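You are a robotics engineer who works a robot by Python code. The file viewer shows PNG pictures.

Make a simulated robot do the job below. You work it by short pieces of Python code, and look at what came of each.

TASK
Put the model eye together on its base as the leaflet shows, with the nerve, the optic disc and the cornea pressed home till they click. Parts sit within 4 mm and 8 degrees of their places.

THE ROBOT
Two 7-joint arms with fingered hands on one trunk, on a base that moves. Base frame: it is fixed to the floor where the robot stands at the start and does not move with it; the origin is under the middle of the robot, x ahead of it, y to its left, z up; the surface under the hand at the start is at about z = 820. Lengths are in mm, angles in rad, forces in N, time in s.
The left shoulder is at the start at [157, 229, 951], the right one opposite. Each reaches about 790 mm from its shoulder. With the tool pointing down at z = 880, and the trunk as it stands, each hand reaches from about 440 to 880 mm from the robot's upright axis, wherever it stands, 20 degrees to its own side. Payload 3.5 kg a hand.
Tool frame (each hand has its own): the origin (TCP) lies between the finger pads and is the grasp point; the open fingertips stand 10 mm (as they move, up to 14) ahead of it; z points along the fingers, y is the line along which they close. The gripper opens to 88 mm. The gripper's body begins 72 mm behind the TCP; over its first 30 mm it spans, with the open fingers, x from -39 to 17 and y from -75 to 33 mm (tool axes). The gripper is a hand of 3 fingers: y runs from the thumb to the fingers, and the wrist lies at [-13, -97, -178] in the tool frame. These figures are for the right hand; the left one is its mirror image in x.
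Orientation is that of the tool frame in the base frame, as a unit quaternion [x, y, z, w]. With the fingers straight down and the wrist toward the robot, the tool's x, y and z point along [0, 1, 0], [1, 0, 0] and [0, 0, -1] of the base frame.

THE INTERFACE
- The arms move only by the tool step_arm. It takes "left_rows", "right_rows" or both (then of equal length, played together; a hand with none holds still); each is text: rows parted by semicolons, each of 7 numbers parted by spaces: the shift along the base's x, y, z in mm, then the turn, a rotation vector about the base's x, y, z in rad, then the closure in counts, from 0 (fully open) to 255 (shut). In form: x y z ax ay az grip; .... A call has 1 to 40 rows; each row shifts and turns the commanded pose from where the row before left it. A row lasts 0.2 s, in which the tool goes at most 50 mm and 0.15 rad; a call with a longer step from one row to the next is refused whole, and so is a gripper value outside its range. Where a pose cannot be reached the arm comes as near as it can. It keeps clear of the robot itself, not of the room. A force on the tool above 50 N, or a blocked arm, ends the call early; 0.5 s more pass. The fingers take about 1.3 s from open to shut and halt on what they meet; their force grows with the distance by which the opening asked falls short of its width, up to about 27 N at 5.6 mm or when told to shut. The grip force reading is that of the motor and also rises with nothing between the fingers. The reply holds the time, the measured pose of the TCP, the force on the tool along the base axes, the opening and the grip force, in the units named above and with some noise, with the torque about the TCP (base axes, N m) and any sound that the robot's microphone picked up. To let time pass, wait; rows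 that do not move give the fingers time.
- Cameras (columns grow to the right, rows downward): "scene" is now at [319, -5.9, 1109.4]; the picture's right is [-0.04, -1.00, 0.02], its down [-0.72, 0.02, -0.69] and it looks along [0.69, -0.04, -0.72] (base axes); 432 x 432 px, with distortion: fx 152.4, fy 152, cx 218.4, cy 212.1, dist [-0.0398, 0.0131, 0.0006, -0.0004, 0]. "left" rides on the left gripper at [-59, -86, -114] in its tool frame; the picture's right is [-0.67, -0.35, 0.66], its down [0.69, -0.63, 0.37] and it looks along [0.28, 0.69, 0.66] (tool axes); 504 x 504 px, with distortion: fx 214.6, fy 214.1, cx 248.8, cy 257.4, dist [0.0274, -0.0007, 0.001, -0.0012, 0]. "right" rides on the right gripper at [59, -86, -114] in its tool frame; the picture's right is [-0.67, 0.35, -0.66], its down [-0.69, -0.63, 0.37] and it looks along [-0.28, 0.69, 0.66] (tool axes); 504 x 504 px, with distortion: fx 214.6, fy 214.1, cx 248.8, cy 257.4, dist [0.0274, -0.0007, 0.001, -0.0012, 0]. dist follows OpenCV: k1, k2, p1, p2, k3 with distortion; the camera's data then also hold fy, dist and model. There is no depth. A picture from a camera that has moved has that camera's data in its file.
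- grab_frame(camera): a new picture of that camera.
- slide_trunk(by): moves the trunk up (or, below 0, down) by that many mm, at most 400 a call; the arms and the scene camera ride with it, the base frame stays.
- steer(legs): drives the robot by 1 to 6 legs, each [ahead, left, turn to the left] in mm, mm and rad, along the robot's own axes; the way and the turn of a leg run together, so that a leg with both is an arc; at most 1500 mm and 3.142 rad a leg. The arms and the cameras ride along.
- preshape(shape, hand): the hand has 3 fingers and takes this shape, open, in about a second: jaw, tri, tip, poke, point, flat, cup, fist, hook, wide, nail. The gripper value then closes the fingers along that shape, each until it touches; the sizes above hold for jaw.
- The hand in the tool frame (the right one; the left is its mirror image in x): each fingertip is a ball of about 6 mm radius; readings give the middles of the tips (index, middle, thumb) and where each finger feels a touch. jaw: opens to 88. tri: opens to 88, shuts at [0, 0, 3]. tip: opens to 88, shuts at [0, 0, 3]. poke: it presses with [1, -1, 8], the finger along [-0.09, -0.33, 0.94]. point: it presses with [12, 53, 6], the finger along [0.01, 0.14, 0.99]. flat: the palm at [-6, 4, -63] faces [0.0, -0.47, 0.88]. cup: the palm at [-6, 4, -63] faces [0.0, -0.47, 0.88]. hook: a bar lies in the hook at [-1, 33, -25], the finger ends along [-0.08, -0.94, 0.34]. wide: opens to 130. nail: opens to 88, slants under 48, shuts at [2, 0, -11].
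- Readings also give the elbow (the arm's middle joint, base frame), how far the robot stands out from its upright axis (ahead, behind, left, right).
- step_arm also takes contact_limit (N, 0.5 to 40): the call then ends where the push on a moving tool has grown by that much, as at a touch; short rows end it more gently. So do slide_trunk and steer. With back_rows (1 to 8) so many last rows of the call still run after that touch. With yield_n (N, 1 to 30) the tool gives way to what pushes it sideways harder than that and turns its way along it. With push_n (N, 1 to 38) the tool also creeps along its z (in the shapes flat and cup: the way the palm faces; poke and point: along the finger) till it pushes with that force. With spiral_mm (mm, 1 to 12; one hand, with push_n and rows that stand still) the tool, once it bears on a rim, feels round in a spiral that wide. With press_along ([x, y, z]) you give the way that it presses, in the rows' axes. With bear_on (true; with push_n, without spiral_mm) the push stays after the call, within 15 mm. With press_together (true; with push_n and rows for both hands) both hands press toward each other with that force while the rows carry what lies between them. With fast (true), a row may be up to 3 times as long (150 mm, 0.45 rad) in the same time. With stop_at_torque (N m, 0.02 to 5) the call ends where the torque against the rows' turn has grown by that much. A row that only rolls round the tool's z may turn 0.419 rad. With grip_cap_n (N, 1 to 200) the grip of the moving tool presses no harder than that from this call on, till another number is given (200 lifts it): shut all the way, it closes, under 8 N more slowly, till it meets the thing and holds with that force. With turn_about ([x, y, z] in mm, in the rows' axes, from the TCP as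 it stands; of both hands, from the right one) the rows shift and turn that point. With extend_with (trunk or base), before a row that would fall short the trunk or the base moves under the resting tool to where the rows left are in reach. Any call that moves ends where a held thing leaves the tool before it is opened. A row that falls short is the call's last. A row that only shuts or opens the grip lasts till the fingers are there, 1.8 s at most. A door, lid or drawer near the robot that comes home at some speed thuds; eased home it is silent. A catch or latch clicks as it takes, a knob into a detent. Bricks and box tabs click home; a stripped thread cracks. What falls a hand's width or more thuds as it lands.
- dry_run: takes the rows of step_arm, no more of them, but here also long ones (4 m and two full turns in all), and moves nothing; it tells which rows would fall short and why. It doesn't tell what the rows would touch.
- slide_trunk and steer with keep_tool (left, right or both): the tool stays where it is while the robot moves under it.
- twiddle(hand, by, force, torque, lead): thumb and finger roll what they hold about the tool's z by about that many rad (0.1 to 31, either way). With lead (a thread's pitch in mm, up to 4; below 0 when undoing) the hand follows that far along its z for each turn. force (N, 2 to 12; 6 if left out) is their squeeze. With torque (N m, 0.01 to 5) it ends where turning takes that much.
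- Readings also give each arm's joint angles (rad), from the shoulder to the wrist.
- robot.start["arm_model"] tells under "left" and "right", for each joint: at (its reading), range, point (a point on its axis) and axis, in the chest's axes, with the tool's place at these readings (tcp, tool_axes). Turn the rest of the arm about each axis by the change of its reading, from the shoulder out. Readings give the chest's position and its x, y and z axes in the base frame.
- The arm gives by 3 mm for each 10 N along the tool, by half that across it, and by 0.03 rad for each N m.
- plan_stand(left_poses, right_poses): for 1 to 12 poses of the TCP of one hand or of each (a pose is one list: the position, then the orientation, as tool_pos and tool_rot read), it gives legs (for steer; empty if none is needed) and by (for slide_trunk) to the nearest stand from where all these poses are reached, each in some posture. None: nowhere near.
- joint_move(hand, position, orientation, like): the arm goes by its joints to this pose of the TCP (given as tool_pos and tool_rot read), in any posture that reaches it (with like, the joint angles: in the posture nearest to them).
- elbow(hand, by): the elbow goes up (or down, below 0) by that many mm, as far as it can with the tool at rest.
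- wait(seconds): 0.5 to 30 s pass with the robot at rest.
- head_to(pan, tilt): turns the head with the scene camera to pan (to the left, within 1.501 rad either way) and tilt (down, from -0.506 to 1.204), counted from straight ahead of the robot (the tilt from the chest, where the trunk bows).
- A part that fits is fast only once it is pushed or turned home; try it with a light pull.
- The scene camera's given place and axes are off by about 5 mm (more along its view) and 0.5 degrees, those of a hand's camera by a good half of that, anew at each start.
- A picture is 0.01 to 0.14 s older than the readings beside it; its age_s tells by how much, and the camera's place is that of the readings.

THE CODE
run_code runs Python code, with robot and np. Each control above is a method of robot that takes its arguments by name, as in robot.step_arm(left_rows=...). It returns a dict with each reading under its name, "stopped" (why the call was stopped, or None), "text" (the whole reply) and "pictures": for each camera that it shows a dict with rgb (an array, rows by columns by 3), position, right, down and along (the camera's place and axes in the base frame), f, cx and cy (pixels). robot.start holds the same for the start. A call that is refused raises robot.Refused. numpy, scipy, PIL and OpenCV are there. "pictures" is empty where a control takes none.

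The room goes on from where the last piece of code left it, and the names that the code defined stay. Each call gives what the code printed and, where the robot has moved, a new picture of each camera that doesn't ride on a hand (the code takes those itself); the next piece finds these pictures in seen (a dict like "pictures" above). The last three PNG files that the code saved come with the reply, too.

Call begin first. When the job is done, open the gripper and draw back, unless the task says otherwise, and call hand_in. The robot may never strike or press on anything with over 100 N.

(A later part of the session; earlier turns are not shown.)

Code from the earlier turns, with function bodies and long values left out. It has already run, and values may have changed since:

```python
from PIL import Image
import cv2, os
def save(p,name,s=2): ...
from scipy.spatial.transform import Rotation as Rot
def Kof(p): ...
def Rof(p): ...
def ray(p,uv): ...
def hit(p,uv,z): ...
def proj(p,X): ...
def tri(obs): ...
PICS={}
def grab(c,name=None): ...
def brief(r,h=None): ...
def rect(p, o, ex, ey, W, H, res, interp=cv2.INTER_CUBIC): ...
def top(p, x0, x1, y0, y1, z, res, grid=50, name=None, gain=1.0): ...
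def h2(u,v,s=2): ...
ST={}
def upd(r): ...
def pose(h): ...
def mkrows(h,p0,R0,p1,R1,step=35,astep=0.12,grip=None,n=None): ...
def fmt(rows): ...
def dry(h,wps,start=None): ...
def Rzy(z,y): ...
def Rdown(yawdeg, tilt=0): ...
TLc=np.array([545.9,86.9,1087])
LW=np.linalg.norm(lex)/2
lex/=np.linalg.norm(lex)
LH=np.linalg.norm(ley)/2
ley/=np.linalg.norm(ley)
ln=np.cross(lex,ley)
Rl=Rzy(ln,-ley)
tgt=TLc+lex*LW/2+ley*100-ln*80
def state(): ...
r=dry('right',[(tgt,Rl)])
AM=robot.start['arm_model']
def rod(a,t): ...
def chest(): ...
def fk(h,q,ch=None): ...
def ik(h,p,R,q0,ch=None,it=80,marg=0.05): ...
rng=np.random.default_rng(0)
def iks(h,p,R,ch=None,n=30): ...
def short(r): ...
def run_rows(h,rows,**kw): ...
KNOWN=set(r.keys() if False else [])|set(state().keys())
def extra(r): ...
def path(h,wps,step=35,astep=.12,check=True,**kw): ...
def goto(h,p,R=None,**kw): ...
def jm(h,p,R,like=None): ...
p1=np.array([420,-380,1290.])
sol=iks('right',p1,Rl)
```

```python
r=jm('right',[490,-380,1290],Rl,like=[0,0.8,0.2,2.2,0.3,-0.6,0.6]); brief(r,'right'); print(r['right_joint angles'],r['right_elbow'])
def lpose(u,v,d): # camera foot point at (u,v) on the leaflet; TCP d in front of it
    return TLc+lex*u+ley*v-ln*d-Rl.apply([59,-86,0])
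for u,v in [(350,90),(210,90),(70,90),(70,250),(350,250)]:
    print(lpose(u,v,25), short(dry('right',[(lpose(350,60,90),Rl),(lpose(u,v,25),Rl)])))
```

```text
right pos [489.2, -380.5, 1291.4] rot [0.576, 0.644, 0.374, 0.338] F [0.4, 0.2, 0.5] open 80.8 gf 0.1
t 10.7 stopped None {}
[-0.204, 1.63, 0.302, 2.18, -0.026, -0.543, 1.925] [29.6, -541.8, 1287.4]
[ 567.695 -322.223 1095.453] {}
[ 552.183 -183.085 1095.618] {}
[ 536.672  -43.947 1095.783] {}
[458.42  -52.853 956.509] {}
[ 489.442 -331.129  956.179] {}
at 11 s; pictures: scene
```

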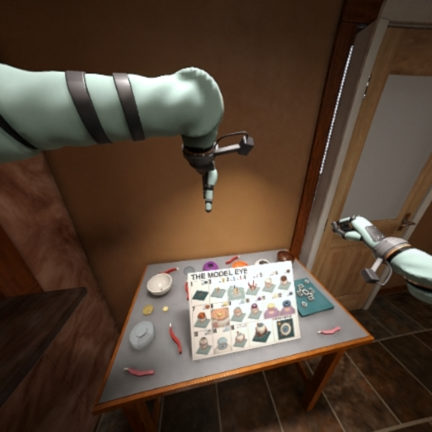

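```python
r=path('right',[(lpose(350,40,110),Rl),(lpose(330,130,70),Rl)]);brief(r,'right')
p=grab('right','lf0'); save(p,'right.png')
Image.fromarray(rect(p,TLc-lex*10-ley*10,lex,ley,LW+20,LH+20,2.5)).save('t1.png')
```

```text
>> {"right joints allow a turn about the tool's z of": [1.92, -0.524]}
right pos [506.9, -310.6, 1082.9] rot [0.575, 0.644, 0.379, 0.335] F [0.8, 0.0, -0.2] open 80.8 gf 0.0
t 12.6 stopped None {}
at 13 s; pictures: scene, right.png, t1.png
```

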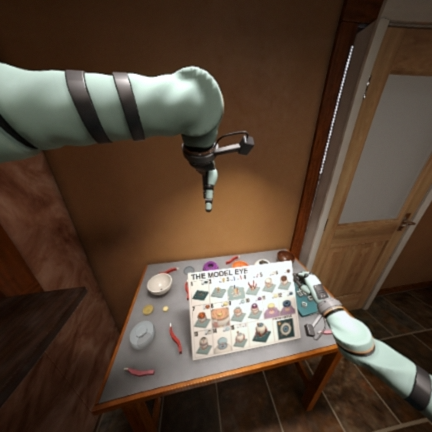

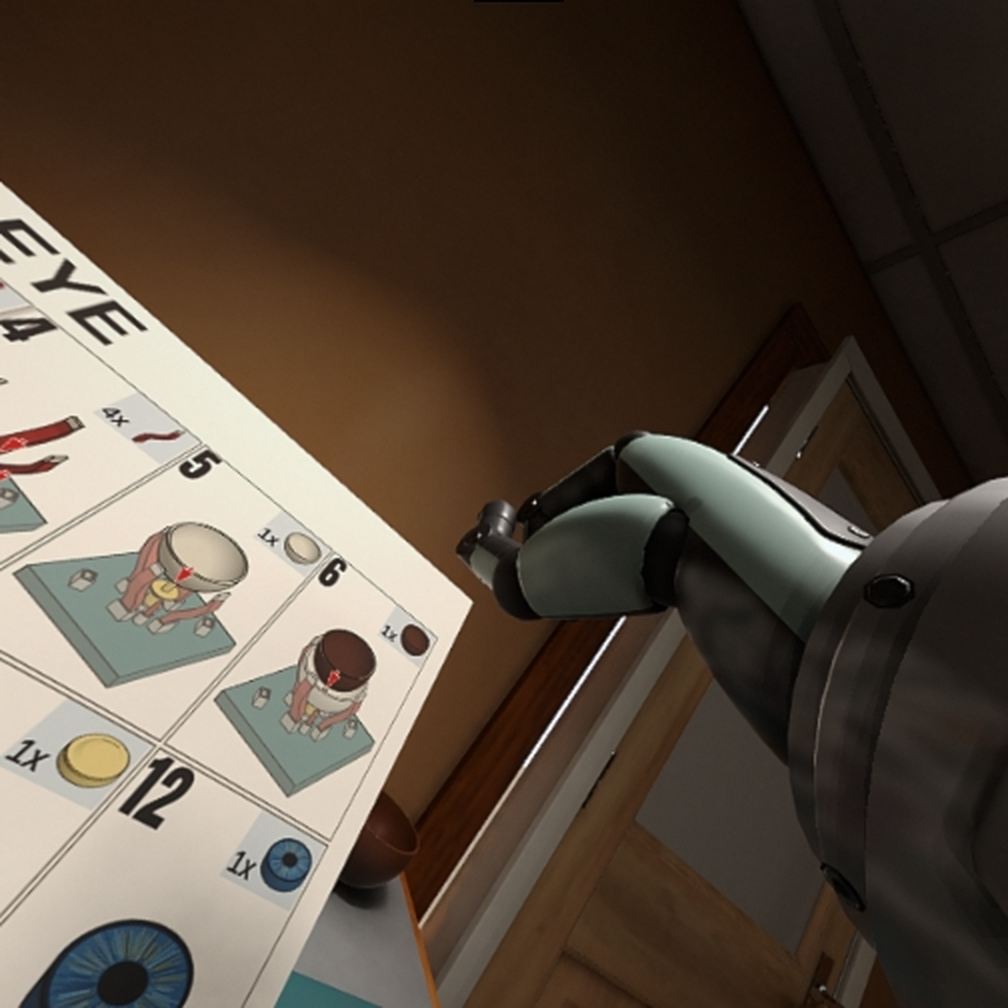

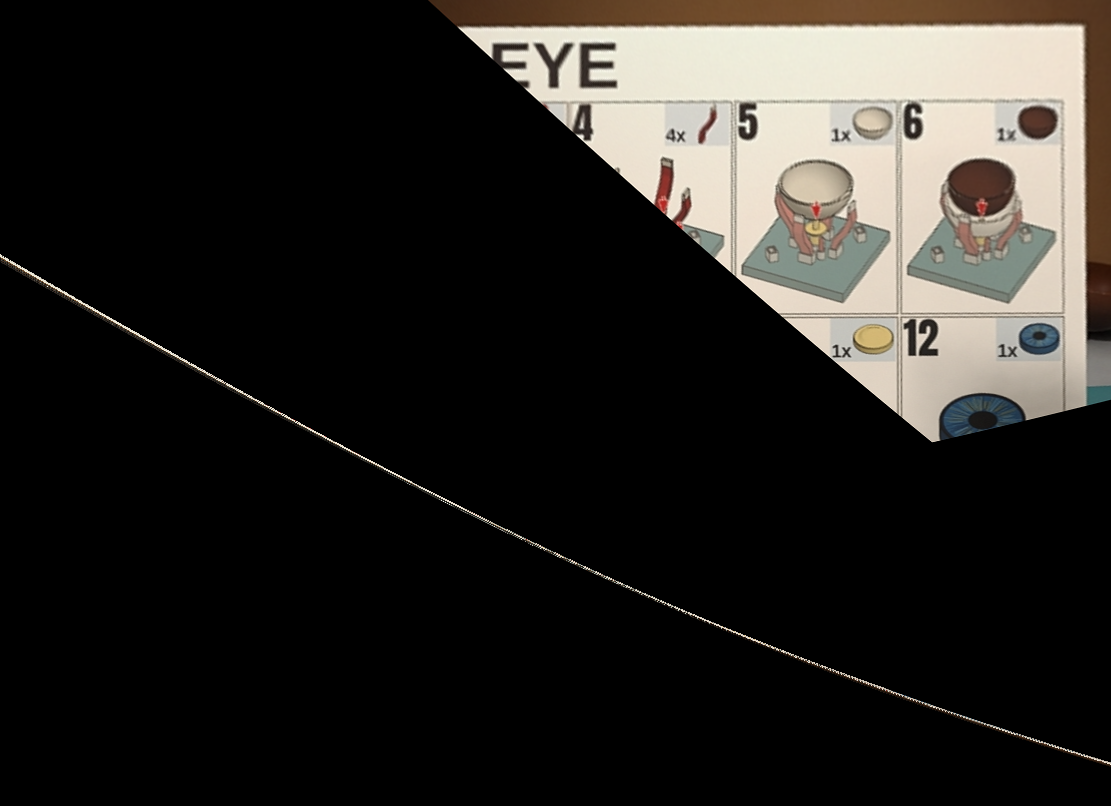

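```python
KNOWN|={"right joints allow a turn about the tool's z of","left joints allow a turn about the tool's z of"}
_proj=proj
def proj(p,X):
    X=np.array(X,float); uv=_proj(p,X)
    c=(X.reshape(-1,3)-p['position'])@Rof(p).T
    bad=(c[:,0]**2+c[:,1]**2)>6.5*c[:,2]**2
    if X.ndim==1: return uv if not bad[0] else np.array([-1e4,-1e4])
    uv[bad]=-1e4; return uv
cols=[19+66.1*i for i in range(7)]
PAN={}
def scan(row,col,u0,u1,v0,v1):
    try:
        r=goto('right',lpose(u0+10,v1-14,20),Rl)
    except RuntimeError as e:
        print(row,col,e); return
    state(); p=grab('right',f'lf{row}{col}')
    PAN[row,col]=rect(p,TLc+lex*(u0-3)+ley*(v0-3),lex,ley,u1-u0+6,v1-v0+6,6)
for c in range(5,-1,-1): scan(0,c,cols[c],cols[c+1],30,116)
for c in range(6): scan(1,c,cols[c],cols[c+1],116,202)
def sheet(keys,name):
    ims=[PAN[k] for k in keys if k in PAN]; Image.fromarray(np.hstack([i[:550] for i in ims])).save(name)
sheet([(0,0),(0,1),(0,2)],'t1.png');sheet([(0,3),(0,4),(0,5)],'t2.png');sheet([(1,0),(1,1),(1,2)],'t3.png')
brief(ST,'right')
```

```text
right pos [523.7, -335.1, 1008.5] rot [0.576, 0.645, 0.374, 0.335] F [0.0, 0.0, -0.3] open 80.8 gf 0.1
t 31.8 stopped None {}
at 32 s; pictures: scene, t1.png, t2.png, t3.png
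```

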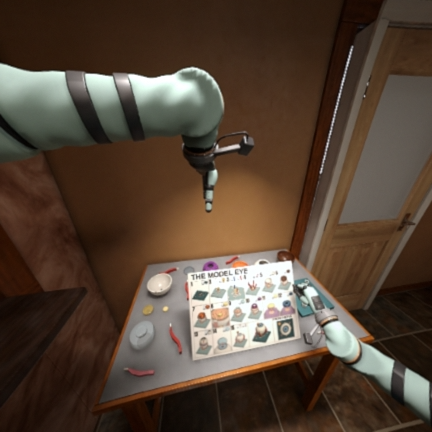

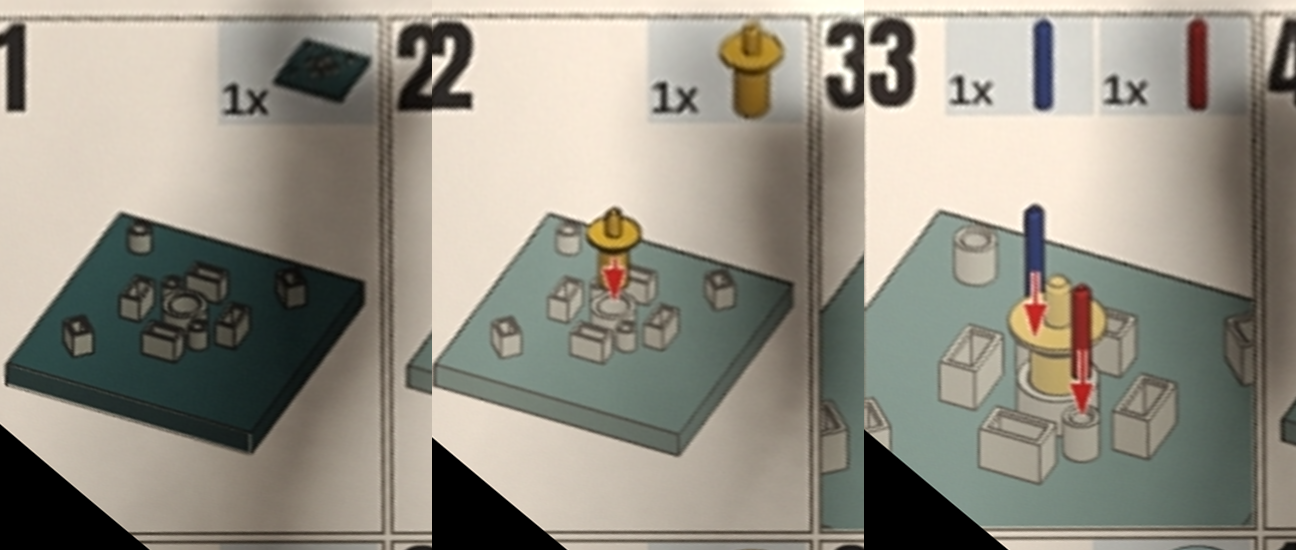

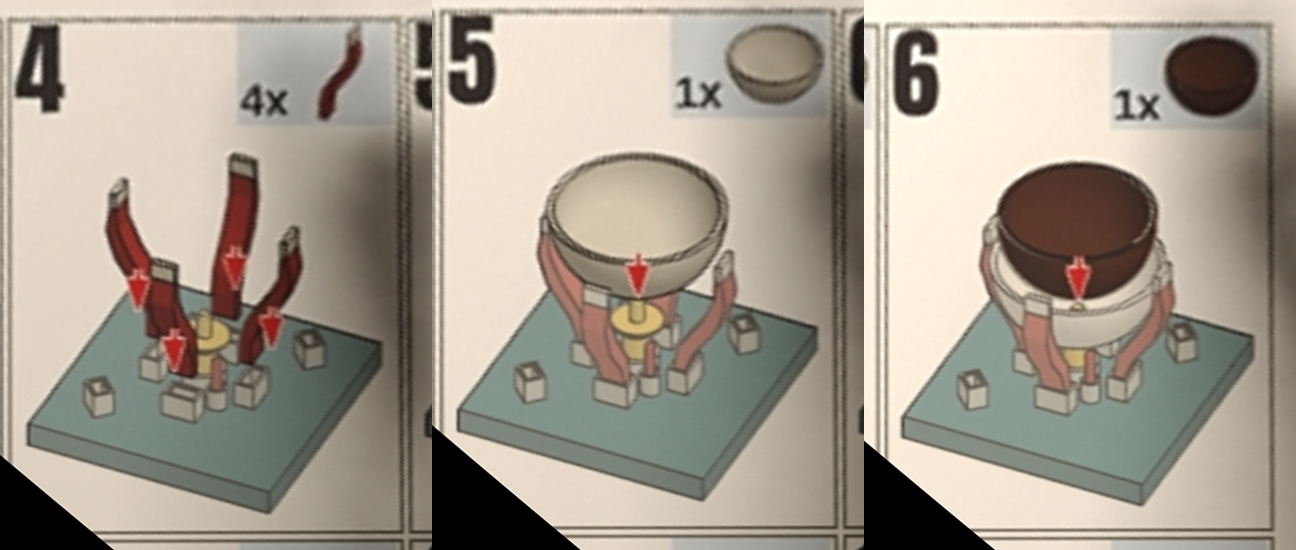

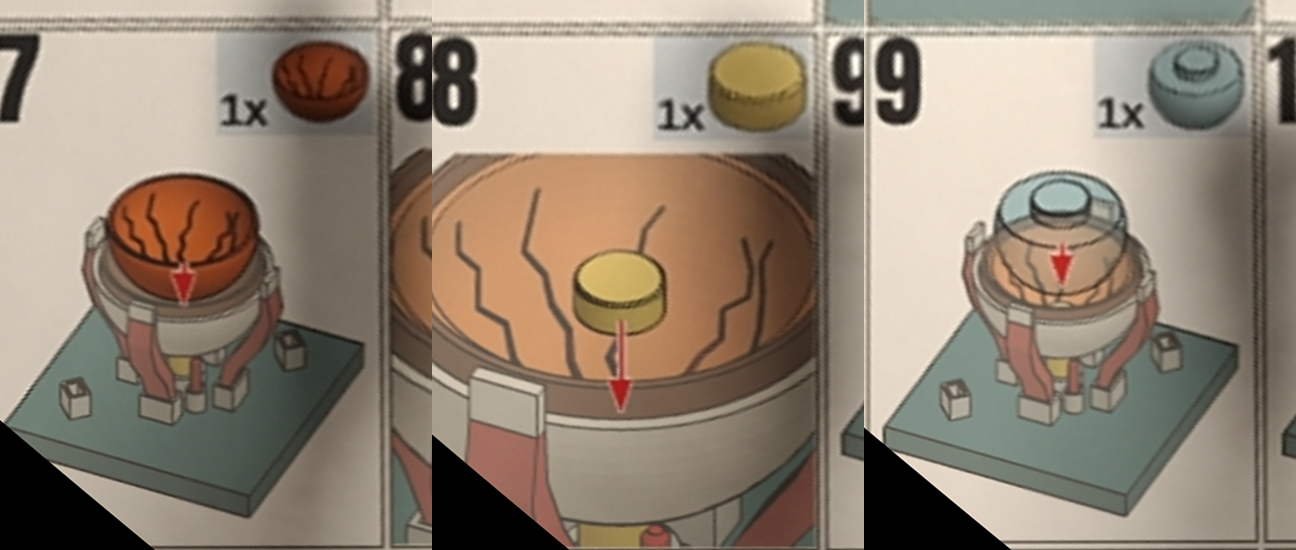

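```python
for c,(u0,u1) in reversed(list(enumerate([(16,83),(83,150),(150,217),(217,316),(316,416)]))):
    try:
        goto('right',lpose(u0+5,282,20),Rl); state(); p=grab('right',f'lf2{c}')
        PAN[2,c]=rect(p,TLc+lex*(u0-3)+ley*(204),lex,ley,u1-u0+6,92,6)
    except RuntimeError as e: print(c,e)
sheet([(1,3),(1,4),(1,5)],'t1.png');sheet([(2,0),(2,1),(2,2)],'t2.png');sheet([(2,3),(2,4)],'t3.png')
brief(ST,'right')
```

```text
right pos [439.8, -6.6, 926.3] rot [0.574, 0.645, 0.377, 0.335] F [0.0, -0.3, 0.3] open 80.8 gf 0.1
t 39.9 stopped None {}
at 40 s; pictures: scene, t1.png, t2.png, t3.png
```

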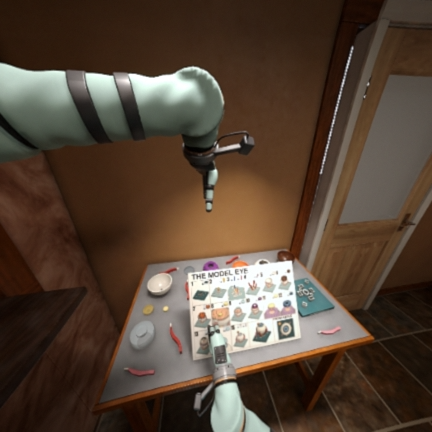

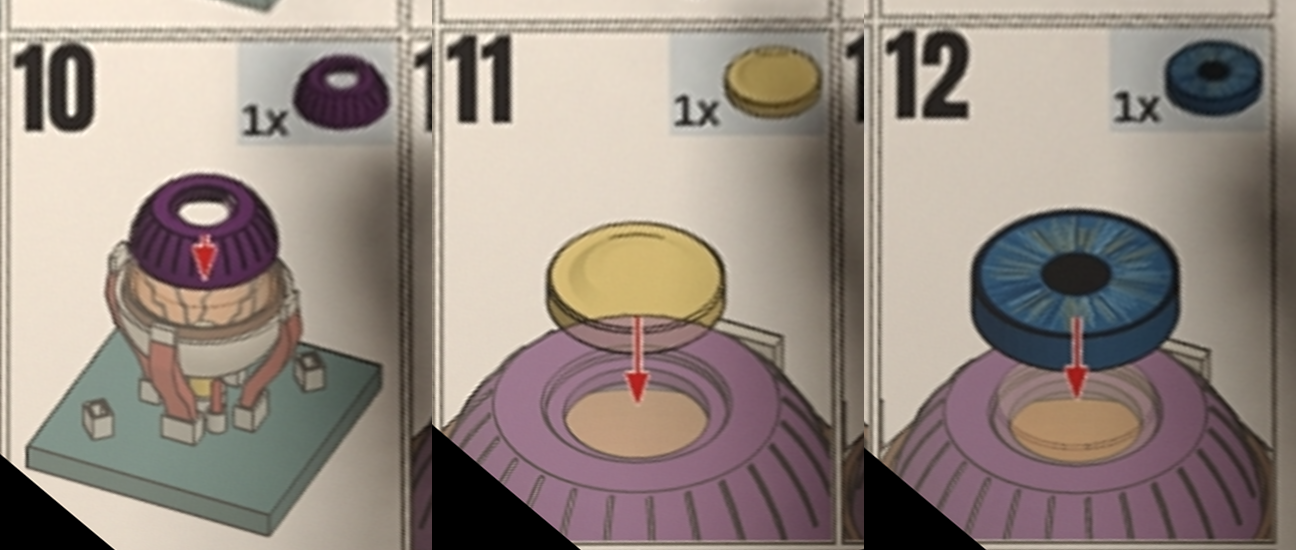

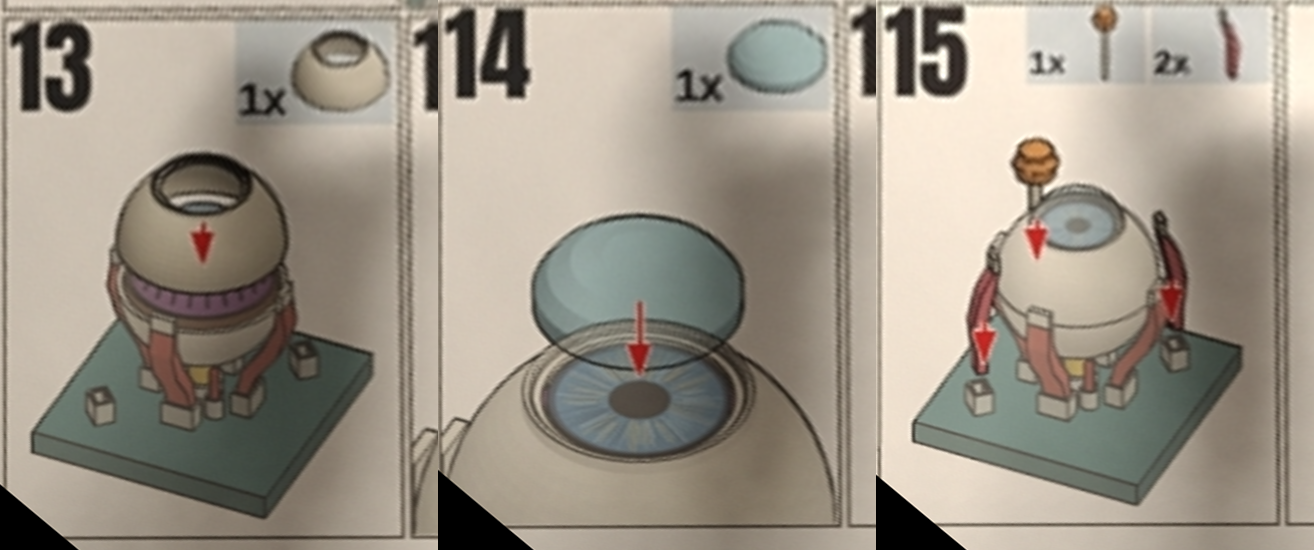

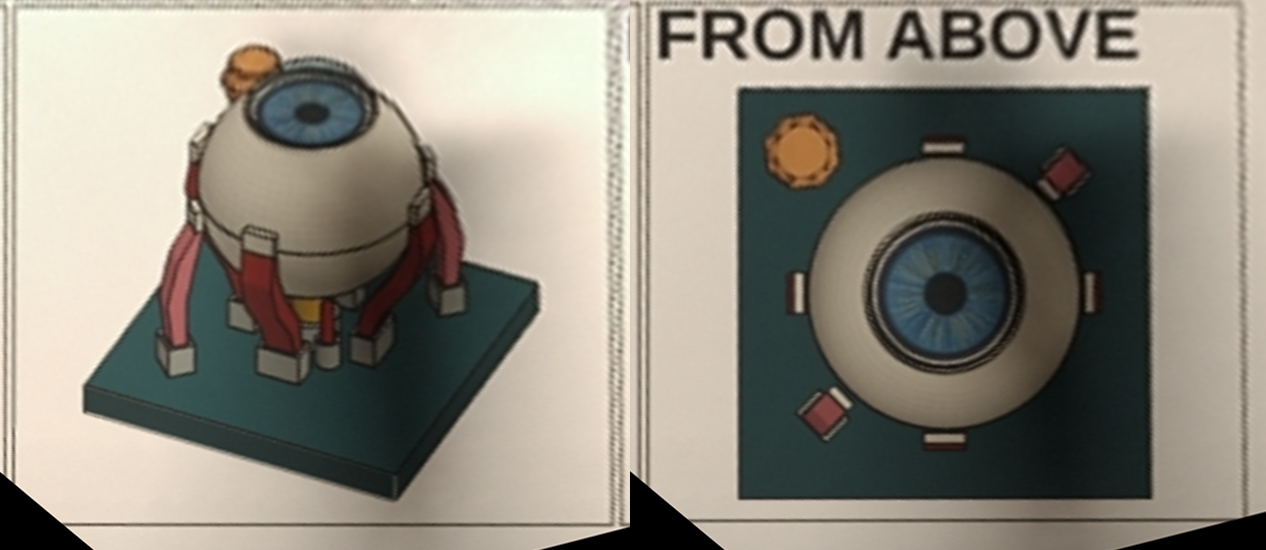

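```python
for k,v in PAN.items(): Image.fromarray(v).save('pan%d%d.jpg'%k)
p0,_=pose('right')
r=path('right',[(p0-ln*50,Rl),(lpose(330,130,90),Rl),(np.array([520,-380,1200.]),Rl)])
r=goto('right',[680,-500,1080],Rdown(7,10)); brief(r,'right'); print(r['right_elbow'],r['right_joint angles'])
state();p=grab('right','s1');save(p,'right.png')
top(p,420,1020,-650,-150,820,2,name='t1.png');
```

```text
right pos [681.9, -497.7, 1080.1] rot [0.662, 0.744, 0.067, 0.06] F [-0.1, -0.4, 0.6] open 80.8 gf 0.1
t 46.6 stopped None {}
[303.0, -387.7, 1278.5] [1.517, 0.867, -2.581, 0.326, 0.183, 0.84, 1.96]
at 47 s; pictures: scene, right.png, t1.png
```

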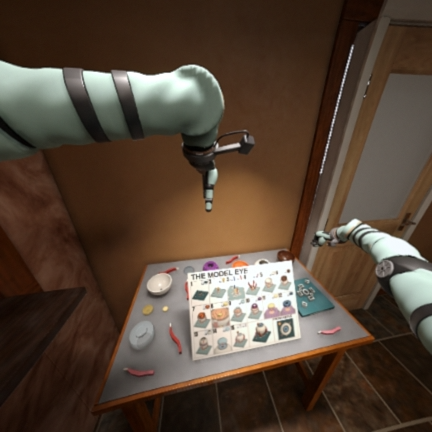

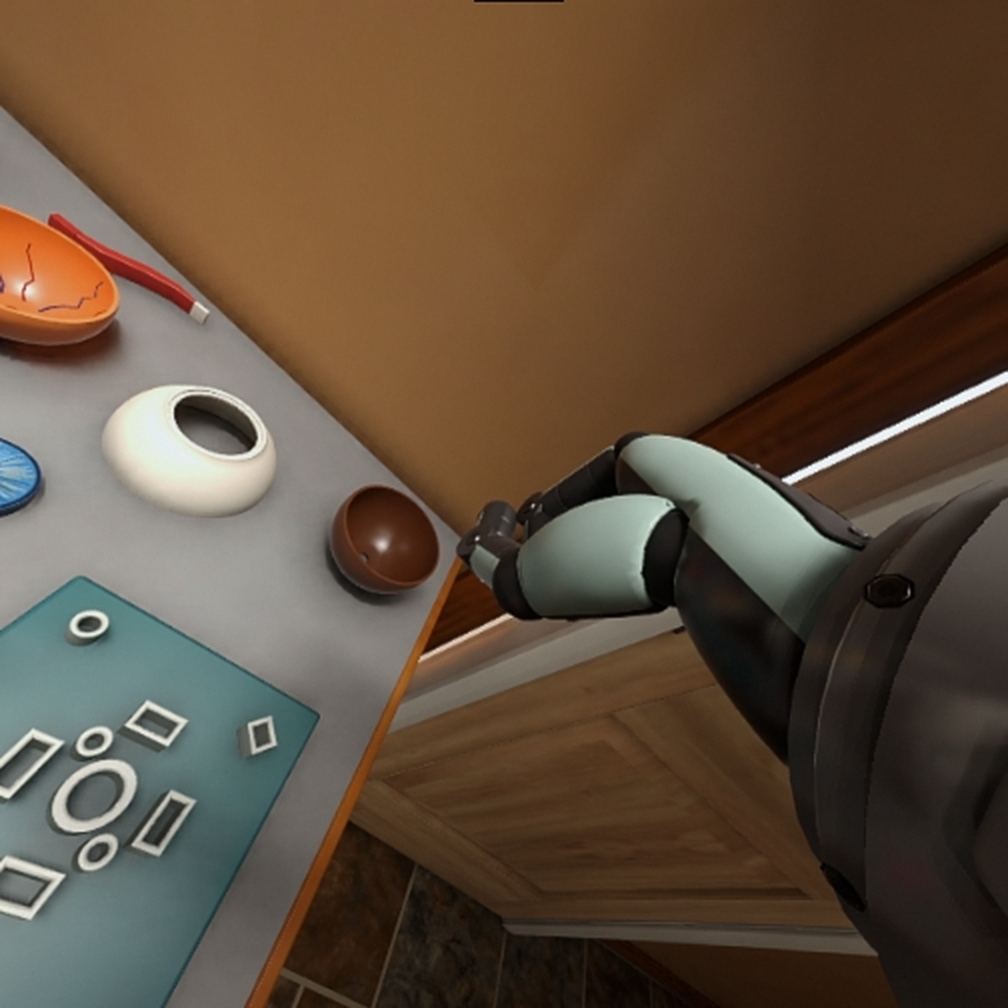

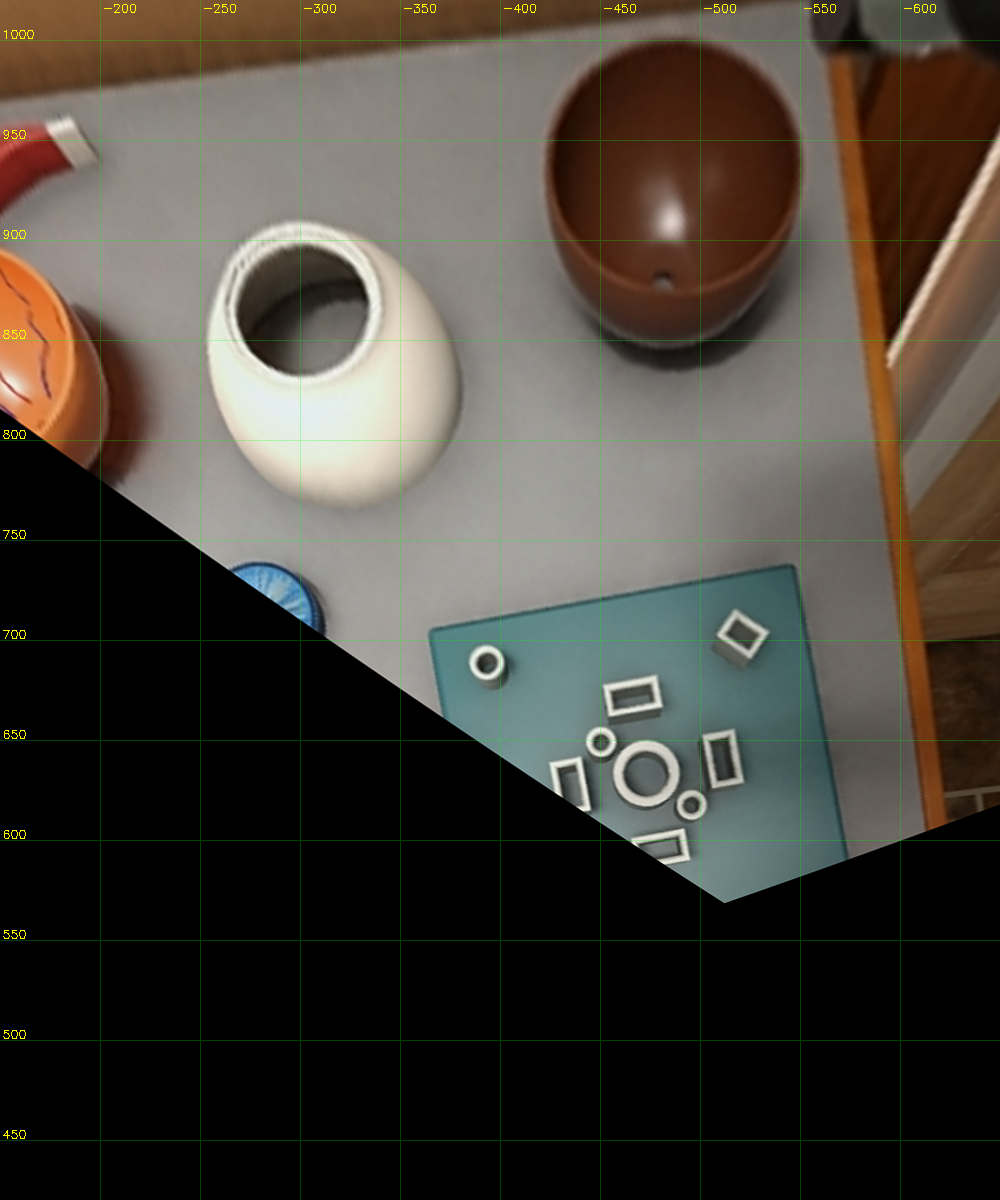

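```python
r=goto('right',[480,-450,1250],Rdown(7,10))
ims=[]
for pan,tilt in [(1.2,.8),(0,1.2),(-1.2,.8)]:
    upd(robot.head_to(pan=pan,tilt=tilt)); p=grab('scene',f'h{pan}'); ims.append(p['rgb']); print(p['position'])
Image.fromarray(np.hstack(ims)).save('t1.png')
fl=np.zeros((900,1200,3),np.uint8)
for k in ['h1.2','h-1.2','h0']:
    im=top(PICS[k],-600,1200,-1500,900,0,.5,grid=0,gain=1.8); m=im.sum(2)>0; fl[m]=im[m]
for x in range(-600,1200,200):
    cv2.line(fl,(0,(1200-x)//2),(1200,(1200-x)//2),(0,160,0),1);cv2.putText(fl,str(x),(2,(1200-x)//2-2),0,.4,(255,255,0))
for y in range(-1400,900,200):
    cv2.line(fl,((900-y)//2,0),((900-y)//2,900),(0,160,0),1);cv2.putText(fl,str(y),((900-y)//2+2,12),0,.4,(255,255,0))
Image.fromarray(fl).save('t2.png')
upd(robot.head_to(pan=0,tilt=.8));print(ST['stands out'])
```

```text
[  42.5   75.2 1470.4]
[  68.4   -2.2 1440.7]
[  42.6  -79.8 1470.2]
[532.0, 230.0, 329.0, 579.0]
at 57 s; pictures: scene, t1.png, t2.png
```

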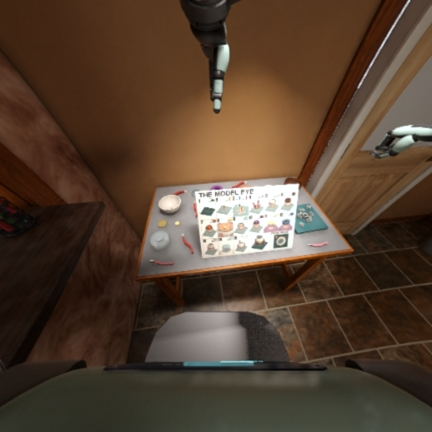

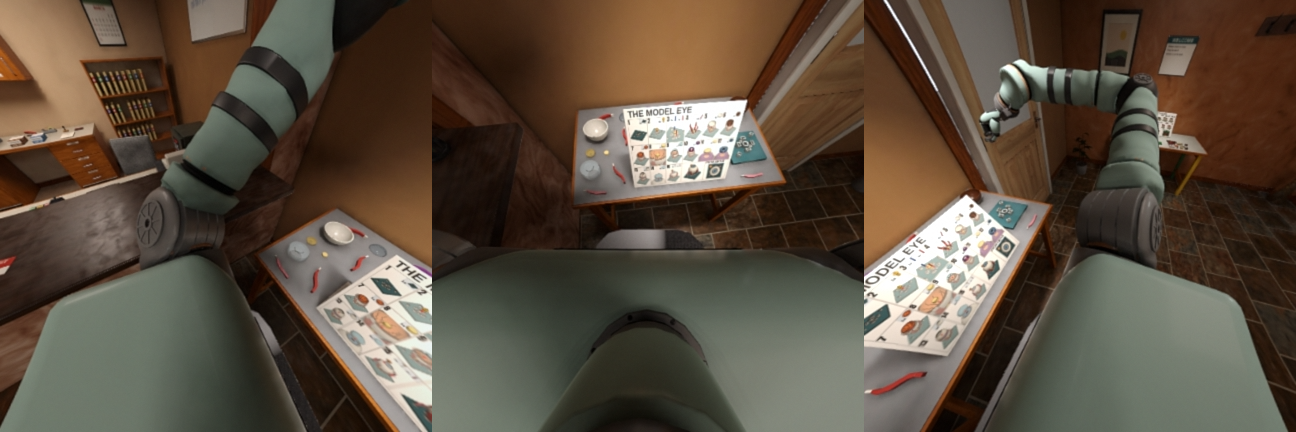

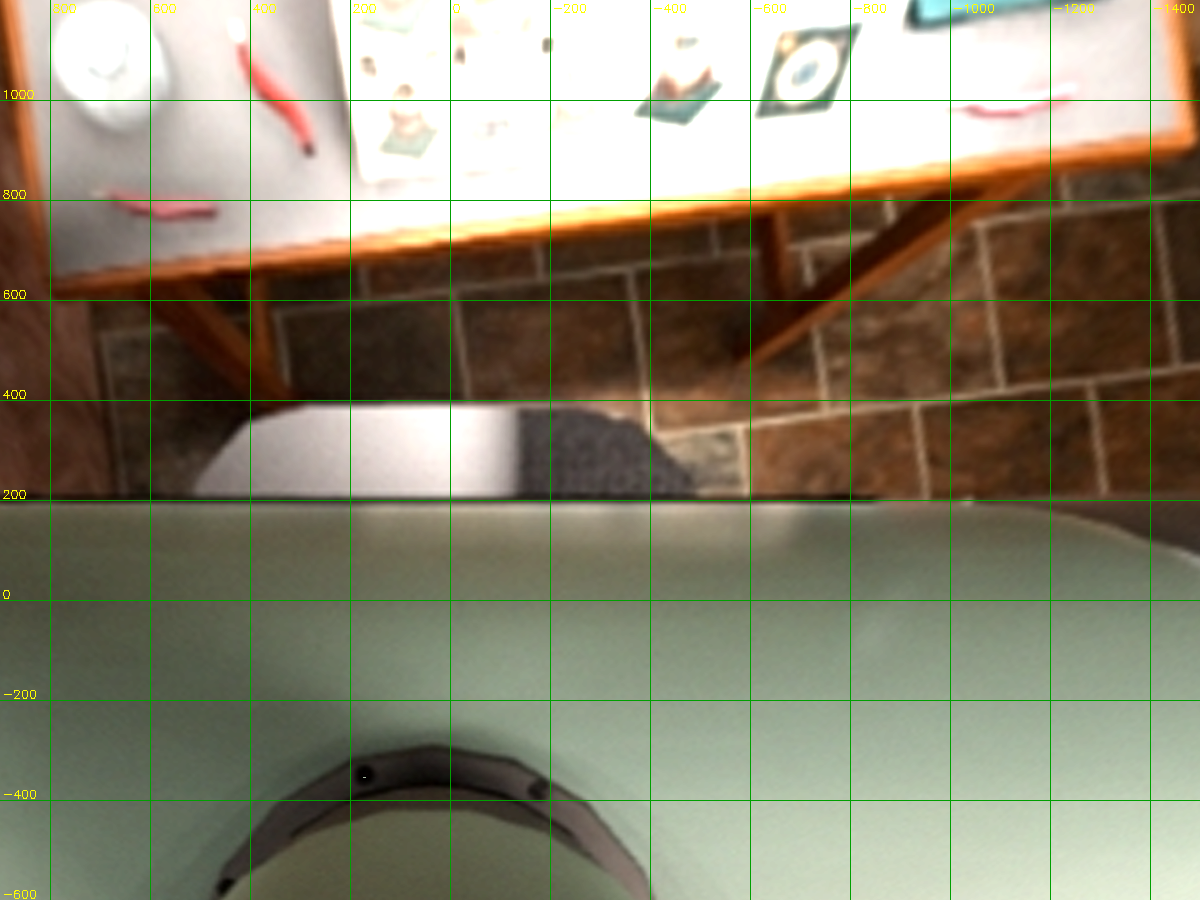

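```python
for yaw in [70,90,110]:
    print(yaw,short(dry('right',[([430,-480,1200],Rdown(yaw,10))])))
try:
    r=goto('right',[400,-480,1200],Rdown(100,10)); brief(r,'right'); print(r['stands out'])
    state();p=grab('right','side1');save(p,'right.png')
    im=rect(p,[-400,0,1500],[1,0,0],[0,0,-1],1500,1500,.6); im=np.ascontiguousarray(np.clip(im*1.6,0,255).astype(np.uint8))
    for x in range(-400,1100,100):
        u=int((x+400)*.6);cv2.line(im,(u,0),(u,900),(0,140,0),1);cv2.putText(im,str(x),(u+2,12),0,.4,(255,255,0))
    for z in range(0,1500,100):
        v=int((1500-z)*.6);cv2.line(im,(0,v),(900,v),(0,140,0),1);cv2.putText(im,str(z),(2,v-2),0,.4,(255,255,0))
    Image.fromarray(im).save('t1.png')
except RuntimeError as e: print(e)
```

```text
70 {}
90 {}
110 {}
right pos [399.4, -477.6, 1199.0] rot [-0.081, 0.992, 0.092, -0.008] F [-0.5, 0.3, 1.1] open 80.8 gf 0.1
t 59.8 stopped None {}
[532.0, 230.0, 330.0, 662.0]
at 60 s; pictures: scene, right.png, t1.png
```

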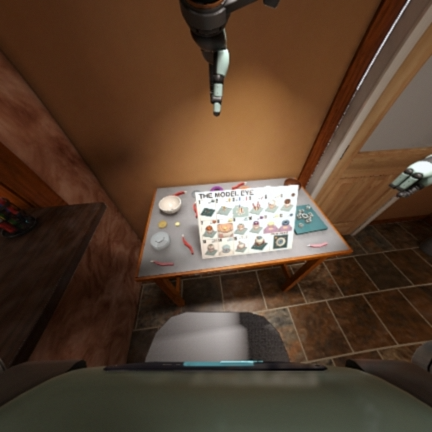

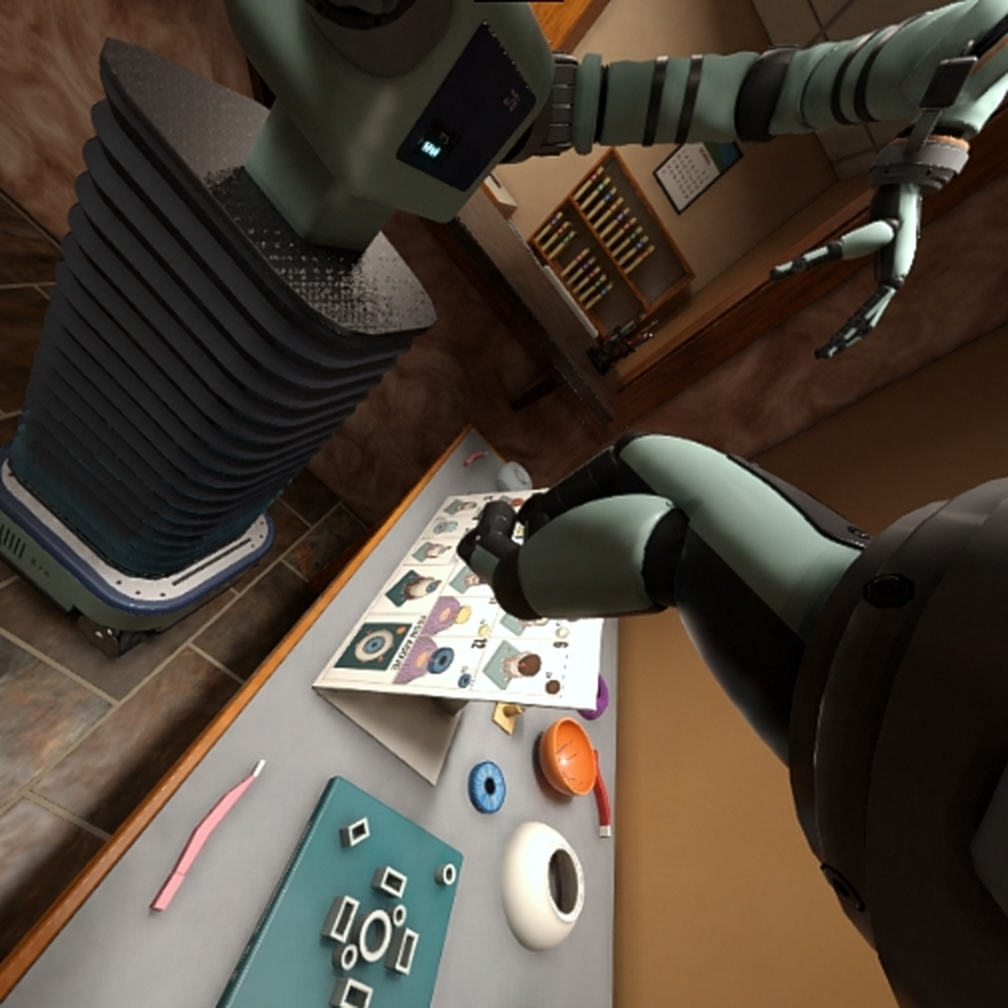

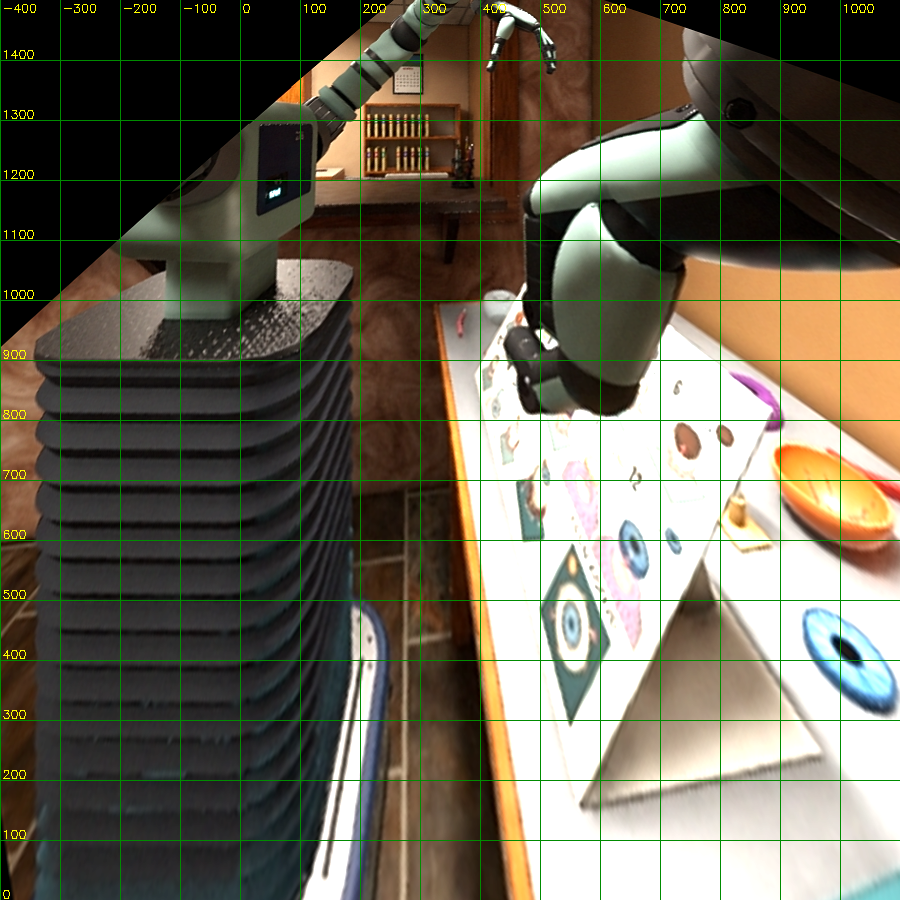

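```python
print('door',hit(PICS['s1'],h2(352,820),0),hit(PICS['s1'],h2(503,920),0),hit(PICS['a_right'],h2(510,725),0),hit(PICS['a_scene'],h2(1090,928,3),0))
print('plant',hit(PICS['a_right'],h2(610,865),0))
print('wall',hit(PICS['s1'],h2(0,105),820),hit(PICS['s1'],h2(440,522),820),hit(PICS['a_left'],h2(484,615),820))
print('tent back corner',hit(PICS['side1'],h2(435,784),820), 'front',hit(PICS['side1'],h2(314,686),820))
print('counter',tri([(PICS['a_left'],h2(432,866)),(PICS['a_scene'],h2(254,859,3))]))
print('socket',tri([(PICS['s1'],h2(94,796)),(PICS['a_right'],h2(355.5,590)),(PICS['side1'],h2(375,937))]))
for i in range(4):
    p=grab('right');print(p['position'],p['along'])
for i in range(4):
    state();p=grab('right');print(ST['right_tool_pos'],ST['right_tool_rot'],p['position'],p['along'])
```

```text
door [ 999.928 -989.353    0.   ] [ 1062.081 -1545.81      0.   ] [ 1029.171 -1509.117     0.   ] [ 1055.024 -1542.74      0.   ]
plant [  837.17  -2262.873     0.   ]
wall [946.19   31.146 820.   ] [1010.828 -518.636  820.   ] [906.81  380.045 820.   ]
tent back corner [ 634.985 -322.781  820.   ] front [ 446.676 -343.222  820.   ]
counter (array([ 508.092,  435.761, 1063.594]), [array([-4.1,  1.4]), array([2.4, 1.6])])
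socket (array([ 623.146, -470.834,  857.691]), [array([-3. ,  2.4]), array([-0. , -0.7]), array([-0.3,  1.7])])
[ 357.9 -592.9 1295.5] [ 0.154  0.839 -0.521]
[ 357.9 -592.9 1295.5] [ 0.154  0.839 -0.521]
[ 357.9 -592.9 1295.5] [ 0.154  0.839 -0.521]
[ 357.9 -592.9 1295.5] [ 0.154  0.839 -0.521]
[399.3, -477.7, 1199.2] [-0.079, 0.993, 0.091, -0.009] [ 358.  -592.8 1295.5] [ 0.154  0.839 -0.521]
[399.3, -477.7, 1199.2] [-0.079, 0.993, 0.091, -0.009] [ 358.  -592.8 1295.5] [ 0.154  0.839 -0.521]
[399.3, -477.7, 1199.2] [-0.079, 0.993, 0.091, -0.009] [ 358.  -592.8 1295.5] [ 0.154  0.839 -0.521]
[399.3, -477.7, 1199.2] [-0.079, 0.993, 0.091, -0.009] [ 358.  -592.8 1295.5] [ 0.154  0.839 -0.521]
at 62 s; pictures: scene
```

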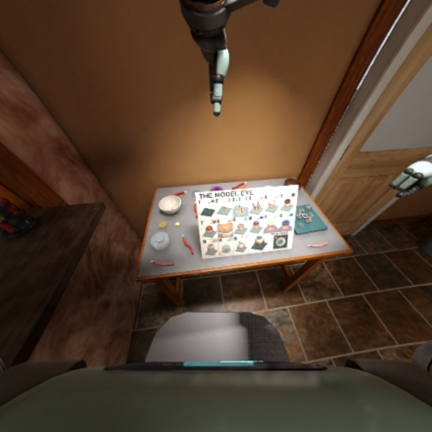

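```python
def base(): 
    b=ST['robot x, y, heading']; return np.array(b[:2],float),float(b[2])
def leg_to(xy,th,x,y):
    d=np.array([x,y])-xy; c,s=np.cos(th),np.sin(th); return [float(c*d[0]+s*d[1]),float(-s*d[0]+c*d[1]),0.]
def drive(pts,**kw):
    # pts: ('m',x,y) or ('t',deg)
    xy,th=base(); legs=[]
    for q in pts:
        if q[0]=='m': legs.append(leg_to(xy,th,q[1],q[2])); xy=np.array(q[1:],float)
        else: legs.append([0.,0.,float(np.radians(q[1])-th)]); th=np.radians(q[1])
    r=upd(robot.steer(legs=legs,**kw)); extra(r)
    print('base',r['robot x, y, heading'],'stopped',r['stopped'],'out',r['stands out']); return r
r=path('right',[([420,-420,1250],Rdown(50,20)),([430,-230,1250],Rdown(25,20))]);print(r['stands out'],r['right_elbow'])
r=drive([('m',0,-835),('t',50),('m',265,-840)])
brief(r)
```

```text
[531.0, 230.0, 329.0, 552.0] [203.1, -473.4, 1175.5]
base [271.3, -842.5, 0.862] stopped None out [533.0, 261.0, 329.0, 554.0]
left pos [575.5, -485.3, 1387.2] rot [0.345, 0.939, -0.001, -0.002] F [-0.2, -0.6, 1.0] open 87.7 gf 0.0
right pos [724.2, -663.3, 1250.7] rot [0.132, 0.976, 0.172, 0.023] F [0.2, -0.6, -0.3] open 80.8 gf 0.0
t 76.0 stopped None {}
at 76 s; pictures: scene
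```

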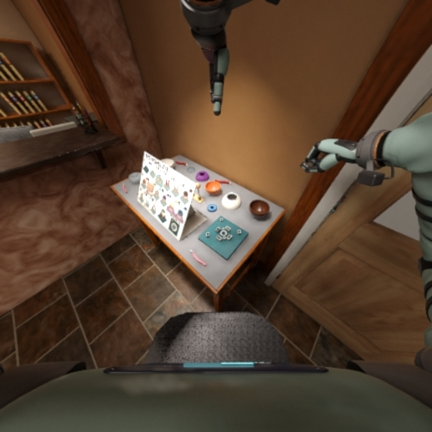

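```python
def trunk(by,**kw):
    r=upd(robot.slide_trunk(by=float(by),**kw)); extra(r); print('chest',r['chest position'],'pitch',np.degrees(np.arcsin(r['chest axes'][2][0]*np.cos(r['robot x, y, heading'][2])+r['chest axes'][2][1]*np.sin(r['robot x, y, heading'][2]))).round(1),r['trunk travel left (down, up)'],r['stopped']); return r
r=trunk(-140); brief(r)
print(r['left_joint angles'],r['left_elbow'],r['right_joint angles'],r['right_elbow'])
for o in iks('left',[480,-560,1150],Rdown(30,15))[:8]: print(o)
print(short(dry('left',[([480,-560,1150],Rdown(30,15)),([560,-520,950],Rdown(30,15))])))
```

```text
chest [283.4, -822.6, 1121.4] pitch 10.0 [-199.0, 255.0] None
left pos [572.3, -487.2, 1248.9] rot [0.345, 0.939, 0.0, -0.001] F [0.2, -0.7, -0.5] open 87.7 gf 0.0
right pos [722.1, -664.7, 1113.4] rot [0.133, 0.976, 0.174, 0.023] F [0.0, -0.4, -0.8] open 80.8 gf 0.0
t 78.3 stopped None {}
[2.569, 0.81, -1.553, 1.56, 2.368, -1.799, 1.841] [230.7, -456.4, 1376.7] [0.798, 1.038, 0.241, 2.421, -2.587, 2.059, 3.018] [786.5, -966.5, 1024.8]
(np.float64(0.10588255649386014), array([ 1.804,  0.718, -0.673,  2.407,  2.296, -2.609,  2.599]), array([ 270.74 , -360.18 , 1202.181]))
(np.float64(0.10585891452468887), array([ 1.804,  0.718, -0.673,  2.407,  2.296, -2.61 ,  2.6  ]), array([ 270.779, -360.192, 1202.153]))
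(np.float64(0.10544235829225546), array([ 1.81 ,  0.725, -0.679,  2.408,  2.285, -2.591,  2.588]), array([ 269.284, -359.965, 1204.089]))
(np.float64(0.09882090569337798), array([ 1.944,  0.86 , -0.831,  2.414, -2.641,  2.238, -2.35 ]), array([ 237.109, -360.654, 1246.517]))
(np.float64(0.09605398125671183), array([ 1.999,  0.902, -0.891,  2.417, -2.556,  2.135, -2.269]), array([ 226.124, -363.33 , 1261.184]))
(np.float64(0.09302150424796851), array([ 2.078,  0.953, -0.979,  2.42 ,  2.012, -2.004,  2.295]), array([ 211.851, -368.912, 1280.661]))
(np.float64(0.08629267127857965), array([ 2.283,  1.041, -1.206,  2.427, -2.28 ,  1.734, -2.002]), array([ 182.267, -388.991, 1322.347]))
(np.float64(0.08320059397466029), array([ 2.744,  1.082, -1.713,  2.43 ,  1.807, -1.262,  2.078]), array([ 137.829, -453.243, 1391.073]))
{}
at 78 s; pictures: scene
```

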